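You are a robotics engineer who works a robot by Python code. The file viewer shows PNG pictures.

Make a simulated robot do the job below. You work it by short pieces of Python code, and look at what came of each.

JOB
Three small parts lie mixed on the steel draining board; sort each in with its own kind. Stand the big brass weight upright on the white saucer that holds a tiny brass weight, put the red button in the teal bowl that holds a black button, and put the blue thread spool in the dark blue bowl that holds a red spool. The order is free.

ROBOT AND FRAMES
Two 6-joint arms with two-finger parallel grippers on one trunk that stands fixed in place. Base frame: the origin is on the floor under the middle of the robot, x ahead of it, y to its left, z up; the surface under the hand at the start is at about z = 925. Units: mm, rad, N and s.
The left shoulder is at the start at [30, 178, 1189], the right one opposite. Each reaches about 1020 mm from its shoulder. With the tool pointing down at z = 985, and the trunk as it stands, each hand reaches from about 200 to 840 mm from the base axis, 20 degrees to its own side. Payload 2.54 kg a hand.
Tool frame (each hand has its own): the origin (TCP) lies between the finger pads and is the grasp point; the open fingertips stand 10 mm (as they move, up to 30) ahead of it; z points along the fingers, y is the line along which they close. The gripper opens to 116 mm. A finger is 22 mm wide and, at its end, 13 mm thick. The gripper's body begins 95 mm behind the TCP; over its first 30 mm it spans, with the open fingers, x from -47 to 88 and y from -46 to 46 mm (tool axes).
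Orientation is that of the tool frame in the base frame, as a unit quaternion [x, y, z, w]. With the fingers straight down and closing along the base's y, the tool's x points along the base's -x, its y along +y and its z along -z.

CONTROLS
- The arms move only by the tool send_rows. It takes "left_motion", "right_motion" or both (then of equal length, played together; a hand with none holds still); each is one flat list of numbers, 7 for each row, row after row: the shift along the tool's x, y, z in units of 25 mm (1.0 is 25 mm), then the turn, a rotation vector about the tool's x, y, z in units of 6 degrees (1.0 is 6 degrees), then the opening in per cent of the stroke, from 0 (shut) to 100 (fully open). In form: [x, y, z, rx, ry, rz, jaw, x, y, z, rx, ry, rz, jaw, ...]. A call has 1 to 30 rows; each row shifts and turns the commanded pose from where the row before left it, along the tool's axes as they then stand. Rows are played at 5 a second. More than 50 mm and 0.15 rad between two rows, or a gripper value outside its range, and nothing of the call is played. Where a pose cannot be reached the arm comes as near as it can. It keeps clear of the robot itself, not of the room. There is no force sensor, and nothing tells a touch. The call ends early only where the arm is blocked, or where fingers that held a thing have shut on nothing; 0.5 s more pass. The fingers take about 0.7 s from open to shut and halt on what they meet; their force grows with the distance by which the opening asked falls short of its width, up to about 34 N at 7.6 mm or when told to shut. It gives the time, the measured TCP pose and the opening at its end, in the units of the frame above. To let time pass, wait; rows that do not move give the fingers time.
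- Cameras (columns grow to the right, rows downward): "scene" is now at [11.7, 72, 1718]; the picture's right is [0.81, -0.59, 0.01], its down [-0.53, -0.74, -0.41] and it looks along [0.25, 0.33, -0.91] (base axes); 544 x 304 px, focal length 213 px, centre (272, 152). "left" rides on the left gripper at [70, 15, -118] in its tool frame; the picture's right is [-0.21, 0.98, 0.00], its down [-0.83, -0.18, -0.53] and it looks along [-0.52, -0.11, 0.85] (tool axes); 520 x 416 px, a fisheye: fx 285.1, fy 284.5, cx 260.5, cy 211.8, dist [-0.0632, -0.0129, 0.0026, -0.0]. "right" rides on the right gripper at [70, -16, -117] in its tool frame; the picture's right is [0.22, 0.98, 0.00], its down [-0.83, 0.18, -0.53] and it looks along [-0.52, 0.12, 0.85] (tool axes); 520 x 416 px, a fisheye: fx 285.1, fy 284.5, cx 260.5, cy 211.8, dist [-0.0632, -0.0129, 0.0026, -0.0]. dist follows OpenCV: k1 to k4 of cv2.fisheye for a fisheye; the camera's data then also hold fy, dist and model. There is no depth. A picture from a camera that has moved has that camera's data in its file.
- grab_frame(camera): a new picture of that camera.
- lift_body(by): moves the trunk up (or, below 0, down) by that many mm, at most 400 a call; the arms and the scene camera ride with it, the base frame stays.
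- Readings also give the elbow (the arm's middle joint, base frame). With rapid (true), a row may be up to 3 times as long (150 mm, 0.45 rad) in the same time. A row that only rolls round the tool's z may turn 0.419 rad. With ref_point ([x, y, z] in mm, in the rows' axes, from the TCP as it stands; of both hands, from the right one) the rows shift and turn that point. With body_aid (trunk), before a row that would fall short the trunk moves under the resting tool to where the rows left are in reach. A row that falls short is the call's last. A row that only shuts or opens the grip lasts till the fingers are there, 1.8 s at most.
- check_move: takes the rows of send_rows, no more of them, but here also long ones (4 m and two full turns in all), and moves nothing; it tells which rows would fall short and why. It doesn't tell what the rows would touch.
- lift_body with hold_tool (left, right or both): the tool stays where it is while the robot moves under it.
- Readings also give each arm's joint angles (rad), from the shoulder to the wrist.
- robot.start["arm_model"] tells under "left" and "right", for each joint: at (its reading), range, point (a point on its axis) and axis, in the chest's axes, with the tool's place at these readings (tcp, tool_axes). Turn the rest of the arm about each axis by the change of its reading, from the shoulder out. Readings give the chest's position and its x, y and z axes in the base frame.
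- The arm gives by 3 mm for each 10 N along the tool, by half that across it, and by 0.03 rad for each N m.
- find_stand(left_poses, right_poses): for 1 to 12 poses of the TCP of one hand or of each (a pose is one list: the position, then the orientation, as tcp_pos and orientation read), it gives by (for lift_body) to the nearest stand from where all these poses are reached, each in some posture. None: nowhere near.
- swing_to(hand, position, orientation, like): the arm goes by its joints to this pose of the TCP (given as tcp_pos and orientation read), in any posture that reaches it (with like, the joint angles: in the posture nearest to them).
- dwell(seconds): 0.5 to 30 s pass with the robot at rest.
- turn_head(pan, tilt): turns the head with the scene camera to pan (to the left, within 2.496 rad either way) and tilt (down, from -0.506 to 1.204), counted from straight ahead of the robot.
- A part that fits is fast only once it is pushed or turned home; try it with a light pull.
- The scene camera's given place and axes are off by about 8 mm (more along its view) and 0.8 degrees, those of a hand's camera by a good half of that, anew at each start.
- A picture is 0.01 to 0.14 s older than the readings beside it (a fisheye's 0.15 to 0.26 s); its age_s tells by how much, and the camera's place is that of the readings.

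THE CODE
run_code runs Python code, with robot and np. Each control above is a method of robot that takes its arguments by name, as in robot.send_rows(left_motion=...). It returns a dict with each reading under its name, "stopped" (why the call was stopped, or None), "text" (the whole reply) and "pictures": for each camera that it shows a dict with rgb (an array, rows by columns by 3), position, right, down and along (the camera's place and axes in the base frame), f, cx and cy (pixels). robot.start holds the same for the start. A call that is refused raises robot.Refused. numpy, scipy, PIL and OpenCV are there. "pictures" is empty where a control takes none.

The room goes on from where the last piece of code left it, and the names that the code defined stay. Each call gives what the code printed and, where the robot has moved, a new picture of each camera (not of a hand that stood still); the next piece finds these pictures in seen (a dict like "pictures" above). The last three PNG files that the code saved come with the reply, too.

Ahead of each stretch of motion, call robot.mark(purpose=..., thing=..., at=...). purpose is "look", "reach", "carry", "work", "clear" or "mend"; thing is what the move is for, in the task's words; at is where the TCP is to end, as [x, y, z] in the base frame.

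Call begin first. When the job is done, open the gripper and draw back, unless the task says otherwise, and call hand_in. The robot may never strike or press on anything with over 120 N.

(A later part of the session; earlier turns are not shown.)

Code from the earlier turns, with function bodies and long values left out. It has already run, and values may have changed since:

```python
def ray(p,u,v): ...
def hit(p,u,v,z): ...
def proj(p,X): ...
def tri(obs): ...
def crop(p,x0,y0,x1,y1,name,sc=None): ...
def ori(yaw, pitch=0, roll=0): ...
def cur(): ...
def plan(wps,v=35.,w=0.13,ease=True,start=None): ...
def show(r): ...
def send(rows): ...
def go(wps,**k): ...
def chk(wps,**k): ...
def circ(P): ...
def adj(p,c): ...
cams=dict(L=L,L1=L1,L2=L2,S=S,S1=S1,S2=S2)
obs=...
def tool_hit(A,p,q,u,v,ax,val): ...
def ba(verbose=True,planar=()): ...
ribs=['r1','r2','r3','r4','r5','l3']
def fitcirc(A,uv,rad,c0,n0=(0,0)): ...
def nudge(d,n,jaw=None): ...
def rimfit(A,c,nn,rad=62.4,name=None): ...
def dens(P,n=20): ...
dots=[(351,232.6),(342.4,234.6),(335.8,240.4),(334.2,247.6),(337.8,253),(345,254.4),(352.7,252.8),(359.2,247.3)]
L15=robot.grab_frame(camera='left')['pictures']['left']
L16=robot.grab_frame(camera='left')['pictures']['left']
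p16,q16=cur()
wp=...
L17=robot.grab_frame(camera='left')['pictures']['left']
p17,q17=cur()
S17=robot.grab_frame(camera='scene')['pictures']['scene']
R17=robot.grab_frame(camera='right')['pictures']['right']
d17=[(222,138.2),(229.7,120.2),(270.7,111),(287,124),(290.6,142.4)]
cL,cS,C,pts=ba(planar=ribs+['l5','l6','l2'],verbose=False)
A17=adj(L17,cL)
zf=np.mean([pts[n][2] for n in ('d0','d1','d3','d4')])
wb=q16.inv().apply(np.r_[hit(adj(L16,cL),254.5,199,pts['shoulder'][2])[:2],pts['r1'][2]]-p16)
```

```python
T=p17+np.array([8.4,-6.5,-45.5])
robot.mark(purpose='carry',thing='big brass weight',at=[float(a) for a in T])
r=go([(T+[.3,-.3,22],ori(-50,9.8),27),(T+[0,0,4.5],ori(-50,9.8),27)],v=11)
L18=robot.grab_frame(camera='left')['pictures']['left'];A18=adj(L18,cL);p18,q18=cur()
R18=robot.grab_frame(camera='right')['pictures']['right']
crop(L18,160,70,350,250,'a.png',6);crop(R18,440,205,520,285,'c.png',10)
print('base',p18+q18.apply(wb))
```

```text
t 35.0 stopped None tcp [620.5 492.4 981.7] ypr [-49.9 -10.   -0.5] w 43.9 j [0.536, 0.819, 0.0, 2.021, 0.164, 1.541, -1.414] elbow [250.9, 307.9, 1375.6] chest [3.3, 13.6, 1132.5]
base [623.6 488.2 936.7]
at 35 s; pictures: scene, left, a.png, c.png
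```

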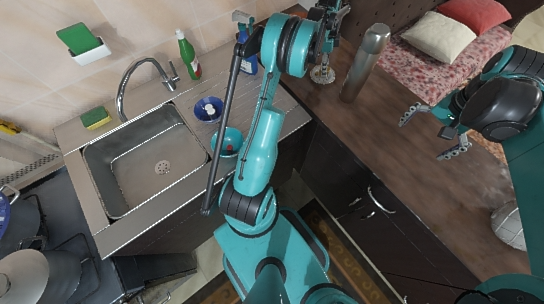

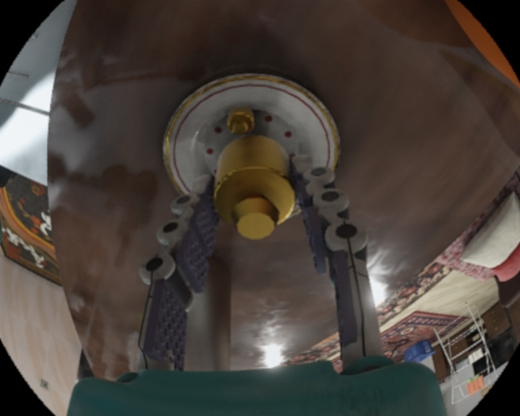

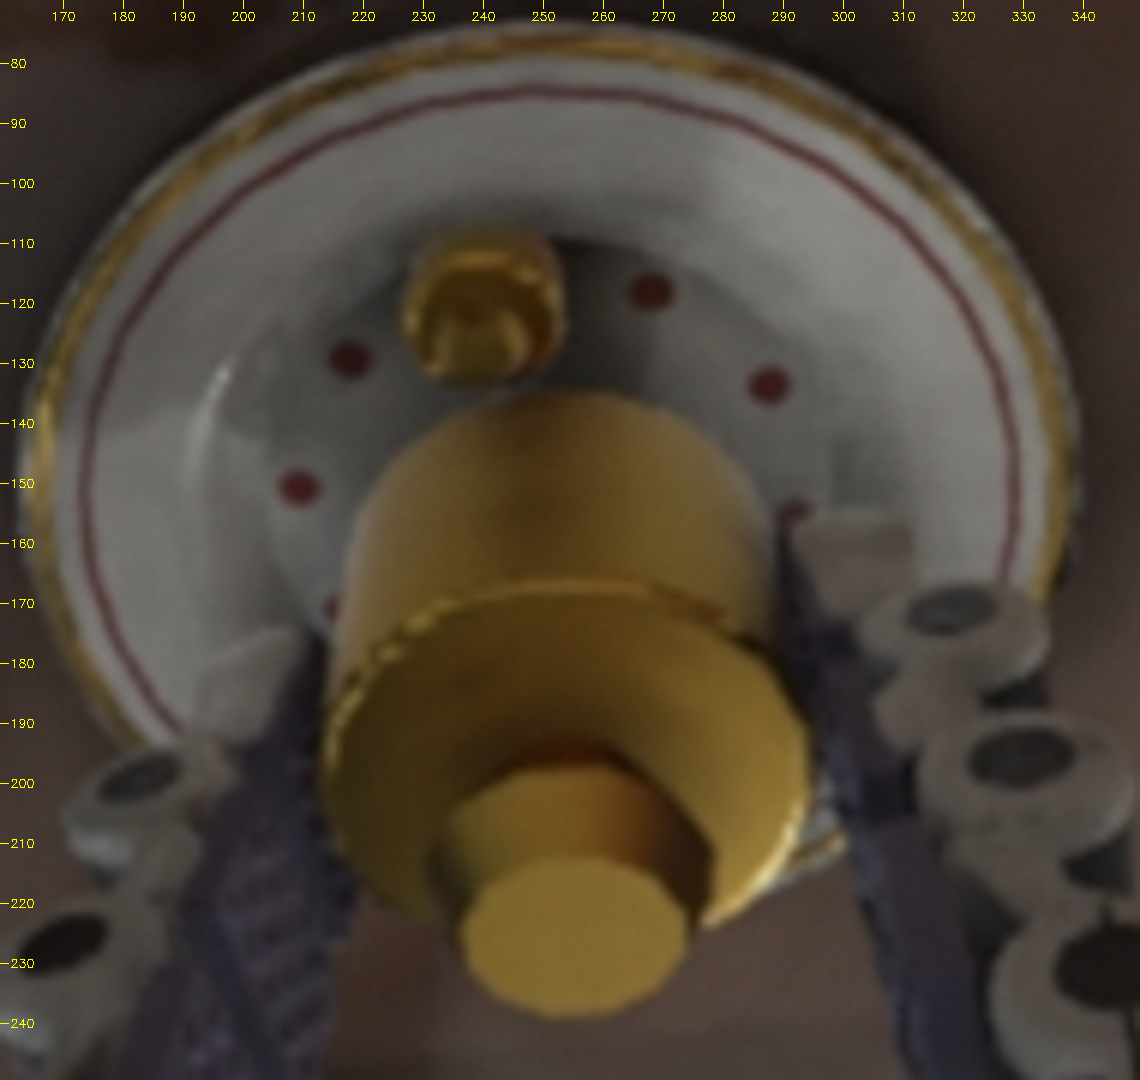

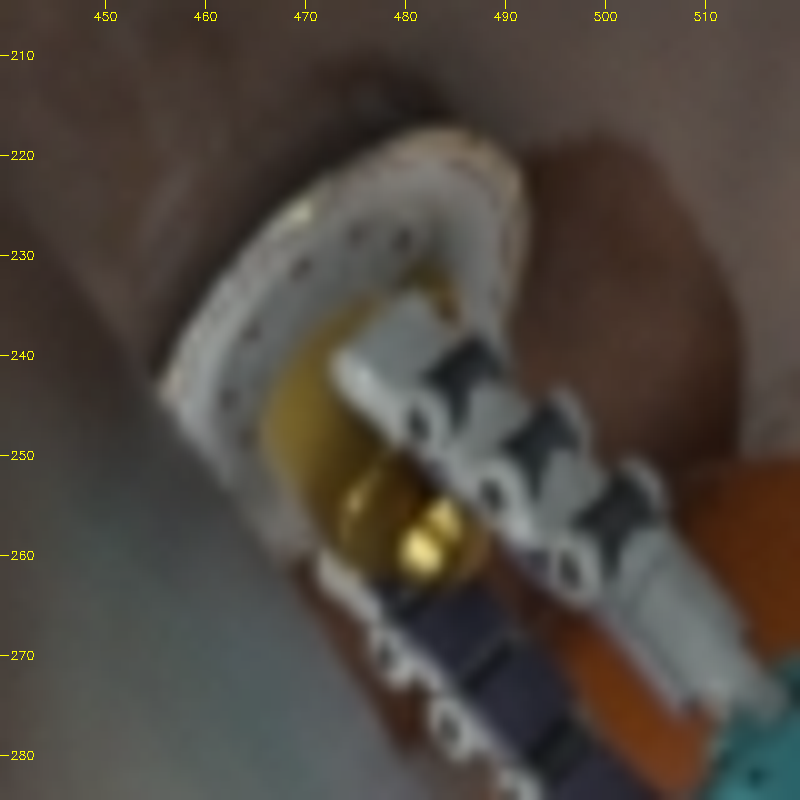

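```python
print(circ([hit(A18,u,v,932) for u,v in [(209.3,151),(217.8,129.4),(268,118.2),(287.7,133.6)]]))
r=nudge([0,0,-5.5],3)
L19=robot.grab_frame(camera='left')['pictures']['left'];A19=adj(L19,cL);p19,q19=cur()
crop(L19,160,70,350,250,'a.png',6);print('base',p19+q19.apply(wb))
```

```text
(array([618., 495.]), np.float64(26.3), 0.02)
t 35.9 stopped None tcp [620.  493.2 975.4] ypr [-49.9 -10.   -0.5] w 43.9 j [0.536, 0.824, 0.0, 2.037, 0.164, 1.541, -1.414] elbow [250.9, 309.4, 1372.7] chest [3.2, 13.5, 1132.5]
base [623.1 489.  930.4]
at 36 s; pictures: scene, left, a.png
```

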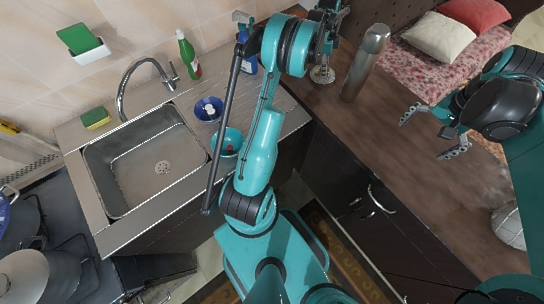

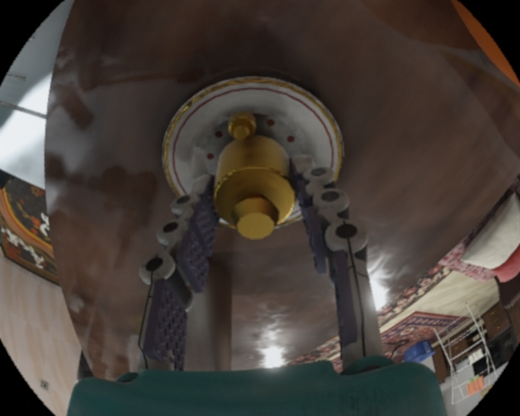

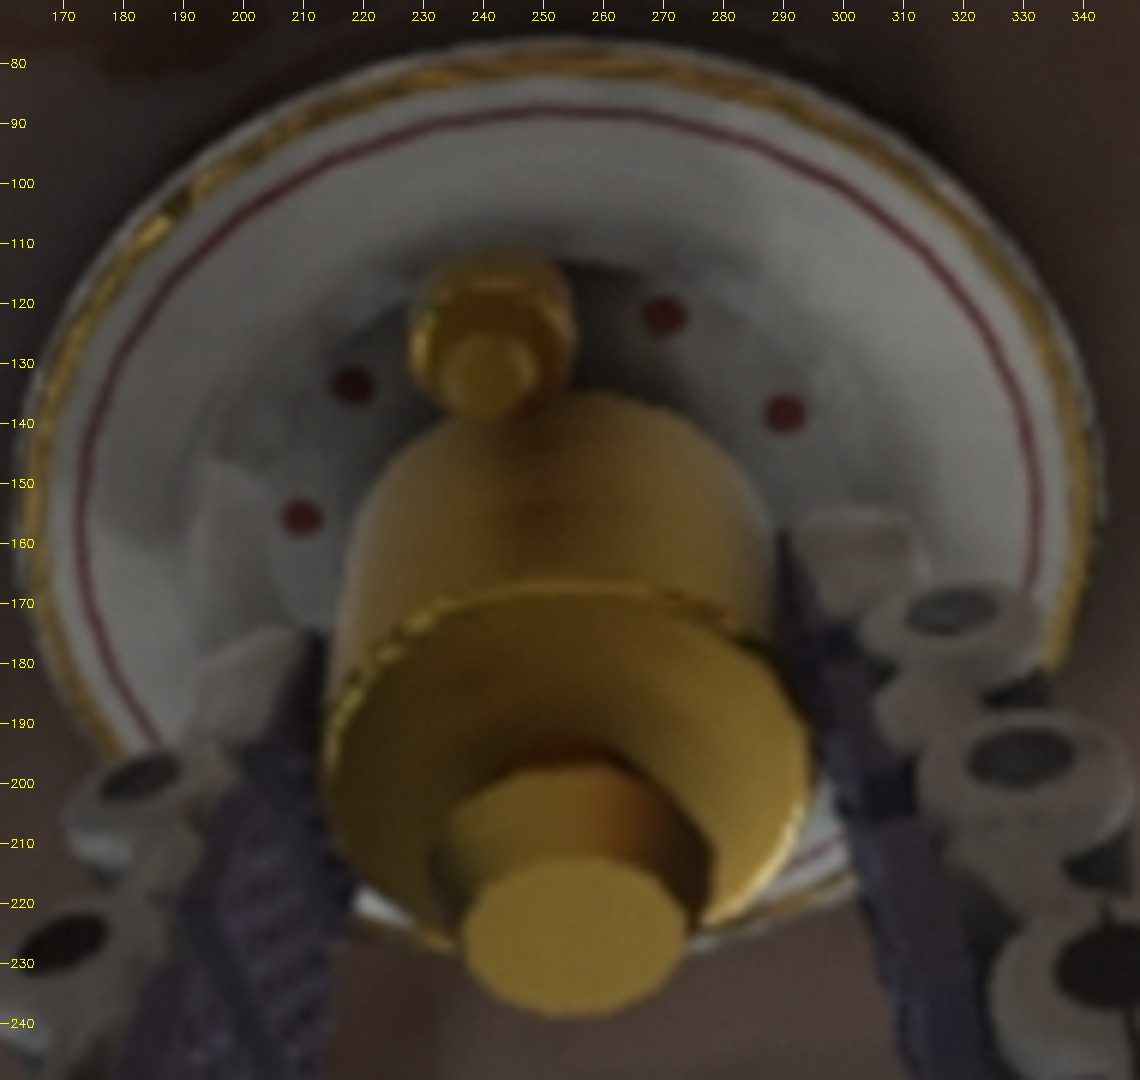

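```python
for z in (927,929,931): print(z,circ([hit(A19,u,v,z) for u,v in [(209.7,155.8),(218.3,133.8),(270,122),(290.2,138.4)]]),circ([hit(A17,u,v,z) for u,v in d17]))
p,q=cur();d=list(q.inv().apply([0,0,-1.2])/25)
r=send([float(x) for x in d+[0,0,0,27]+d+[0,0,0,27]])
robot.mark(purpose='clear',thing='big brass weight',at=[560,510,1090])
r=send([0,0,0,0,0,0,38.,0,0,0,0,0,0,46.,0,0,0,0,0,0,52.])
L20=robot.grab_frame(camera='left')['pictures']['left']
crop(L20,160,70,350,250,'a.png',6)
```

```text
927 (array([620.1, 493. ]), np.float64(26.9), 0.04) (array([620.9, 490.4]), np.float64(27.6), 0.03)
929 (array([619.5, 494.1]), np.float64(26.5), 0.04) (array([620.3, 491.3]), np.float64(27.3), 0.03)
931 (array([618.9, 495.2]), np.float64(26.2), 0.04) (array([619.8, 492.2]), np.float64(27.0), 0.03)
t 36.9 stopped None tcp [621.  492.4 973.6] ypr [-49.9 -10.   -0.5] w 43.9 j [0.536, 0.827, 0.0, 2.04, 0.164, 1.541, -1.414] elbow [254.3, 311.1, 1369.8] chest [3.2, 13.5, 1132.5]
t 38.0 stopped None tcp [620.4 493.1 975.7] ypr [-50.1 -10.   -0. ] w 60.4 j [0.536, 0.824, 0.0, 2.042, 0.161, 1.536, -1.414] elbow [250.4, 310.3, 1370.2] chest [2.6, 13.1, 1132.5]
at 38 s; pictures: scene, left, a.png
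```

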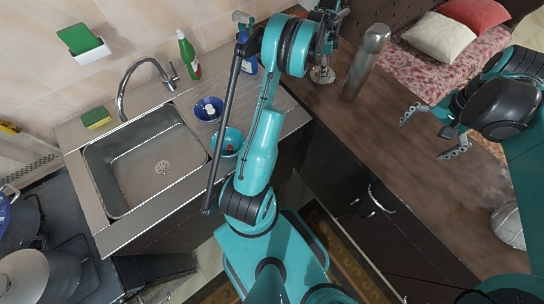

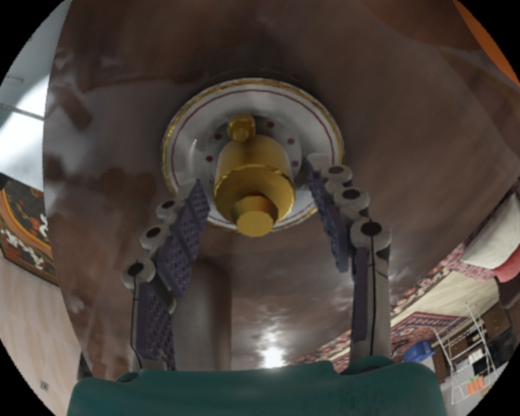

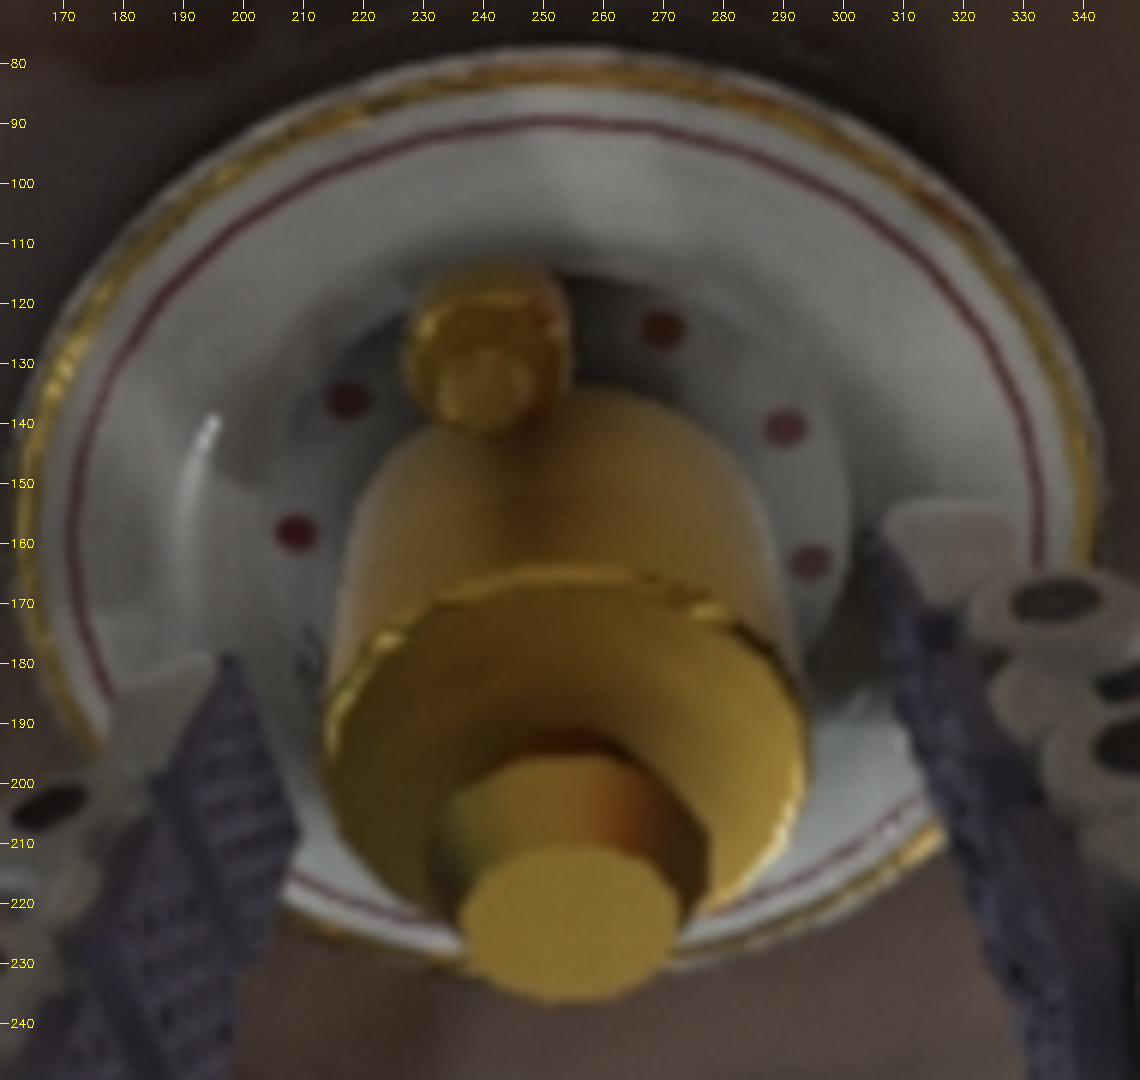

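```python
robot.mark(purpose='clear',thing='big brass weight',at=[560,510,1100])
r=go([([617,497,1025],ori(-50,10),60),([560,510,1100],ori(-50,10),100)],v=26)
Lf=robot.grab_frame(camera='left')['pictures']['left'];Sf=robot.grab_frame(camera='scene')['pictures']['scene'];Rf=robot.grab_frame(camera='right')['pictures']['right']
u=proj(adj(Lf,cL),[620,492,940]).astype(int);crop(Lf,int(u[0]-70),int(u[1]-60),int(u[0]+70),int(u[1]+60),'a.png',7)
crop(Sf,175,50,345,170,'b.png',8);crop(Rf,440,205,520,285,'c.png',10)
```

```text
t 40.0 stopped None tcp [ 560.6  509.7 1097.4] ypr [-50.1 -10.4  -0.2] w 115.5 j [0.611, 0.578, 0.0, 1.82, 0.171, 1.55, -1.489] elbow [188.4, 290.0, 1429.1] chest [2.5, 13.1, 1132.5]
at 40 s; pictures: scene, left, a.png, b.png, c.png
```

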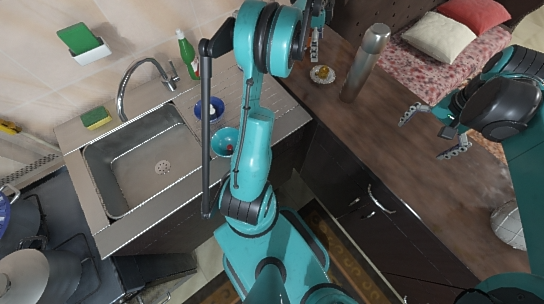

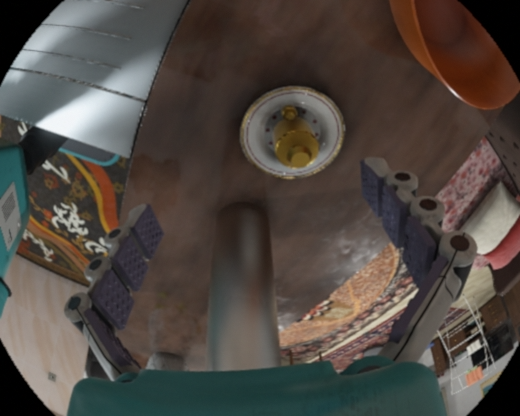

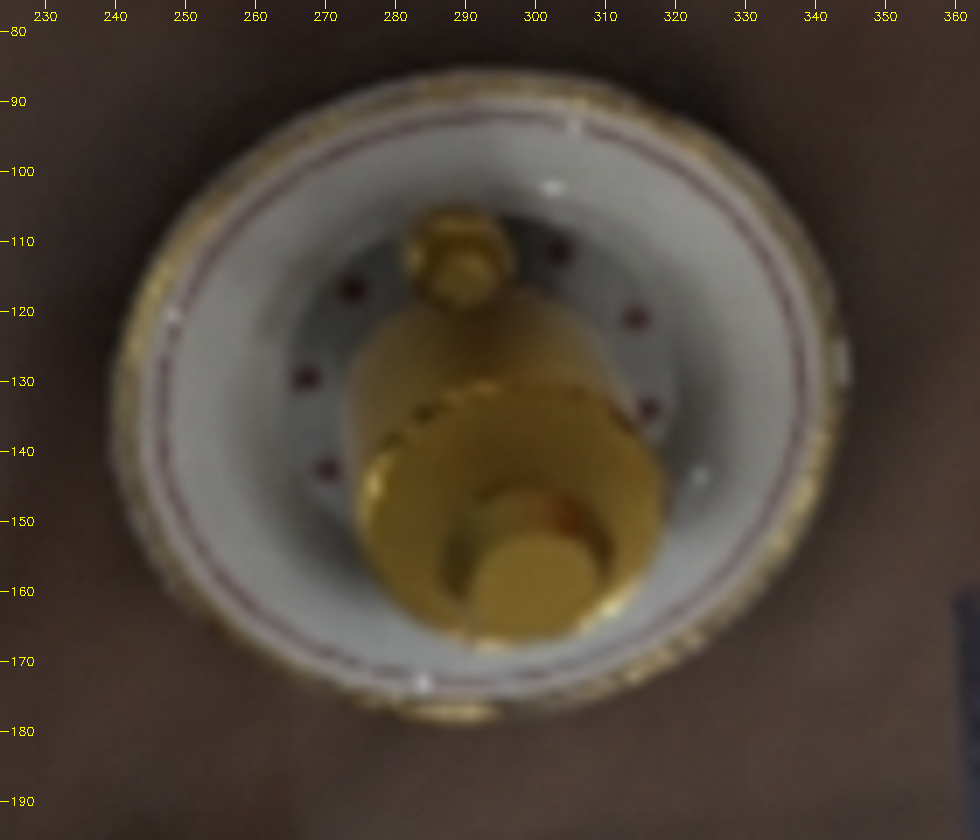

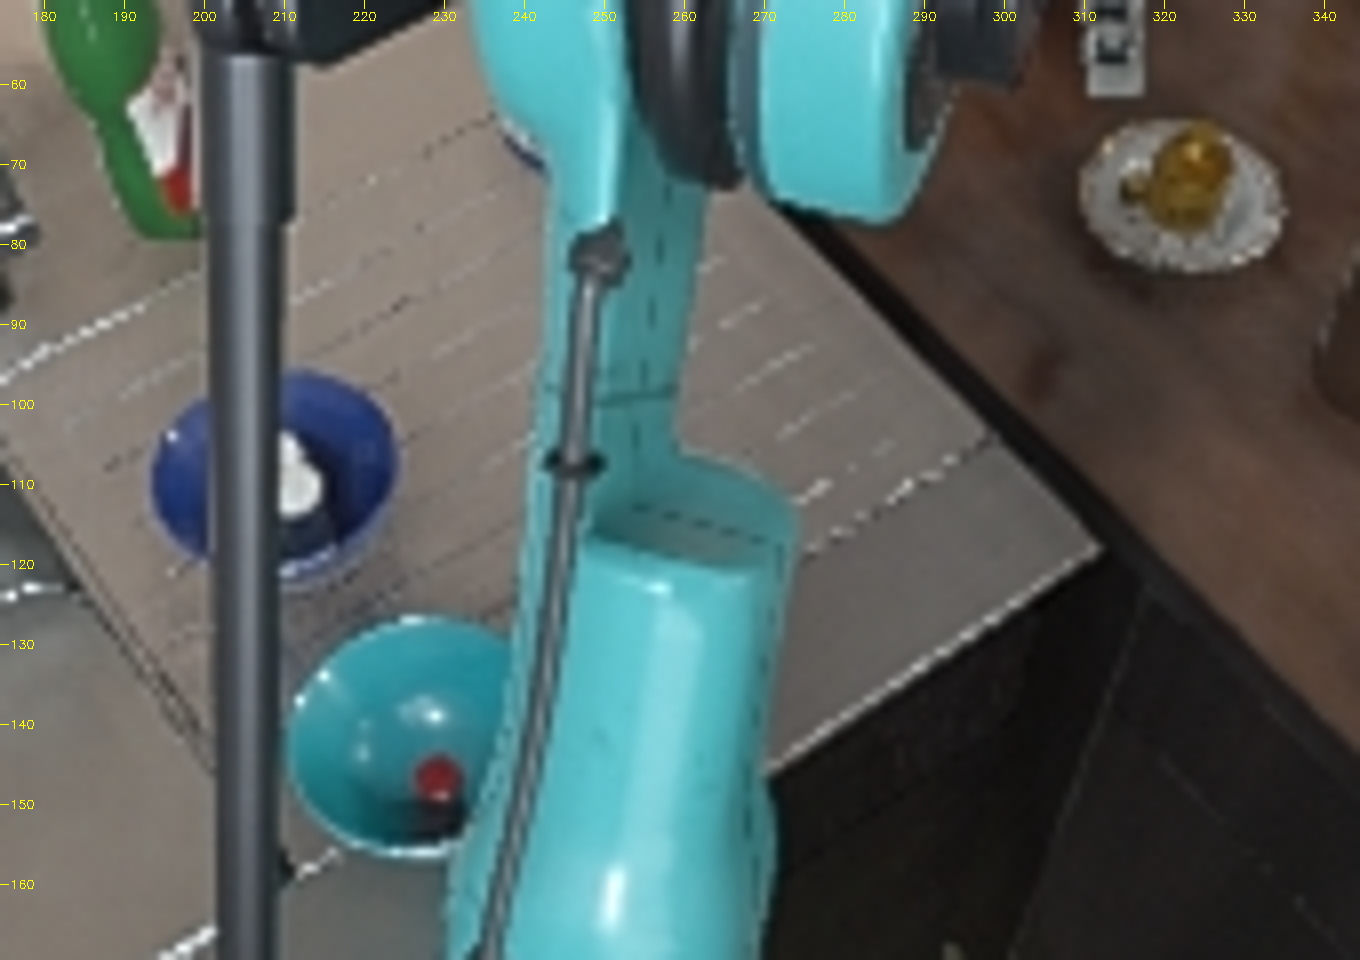

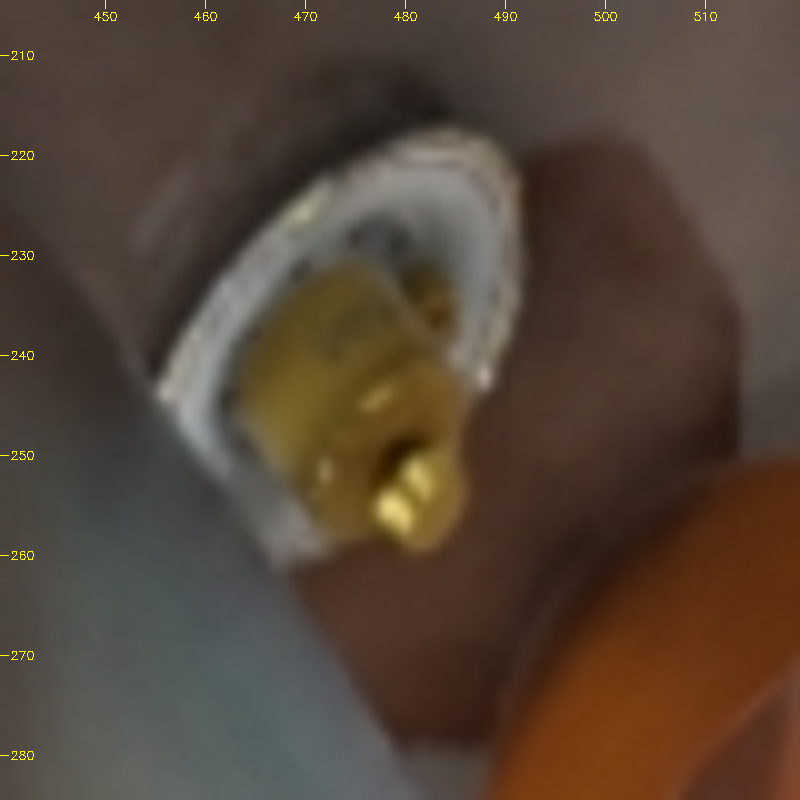

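Request:
hand_in()

```text
Handed in.
```

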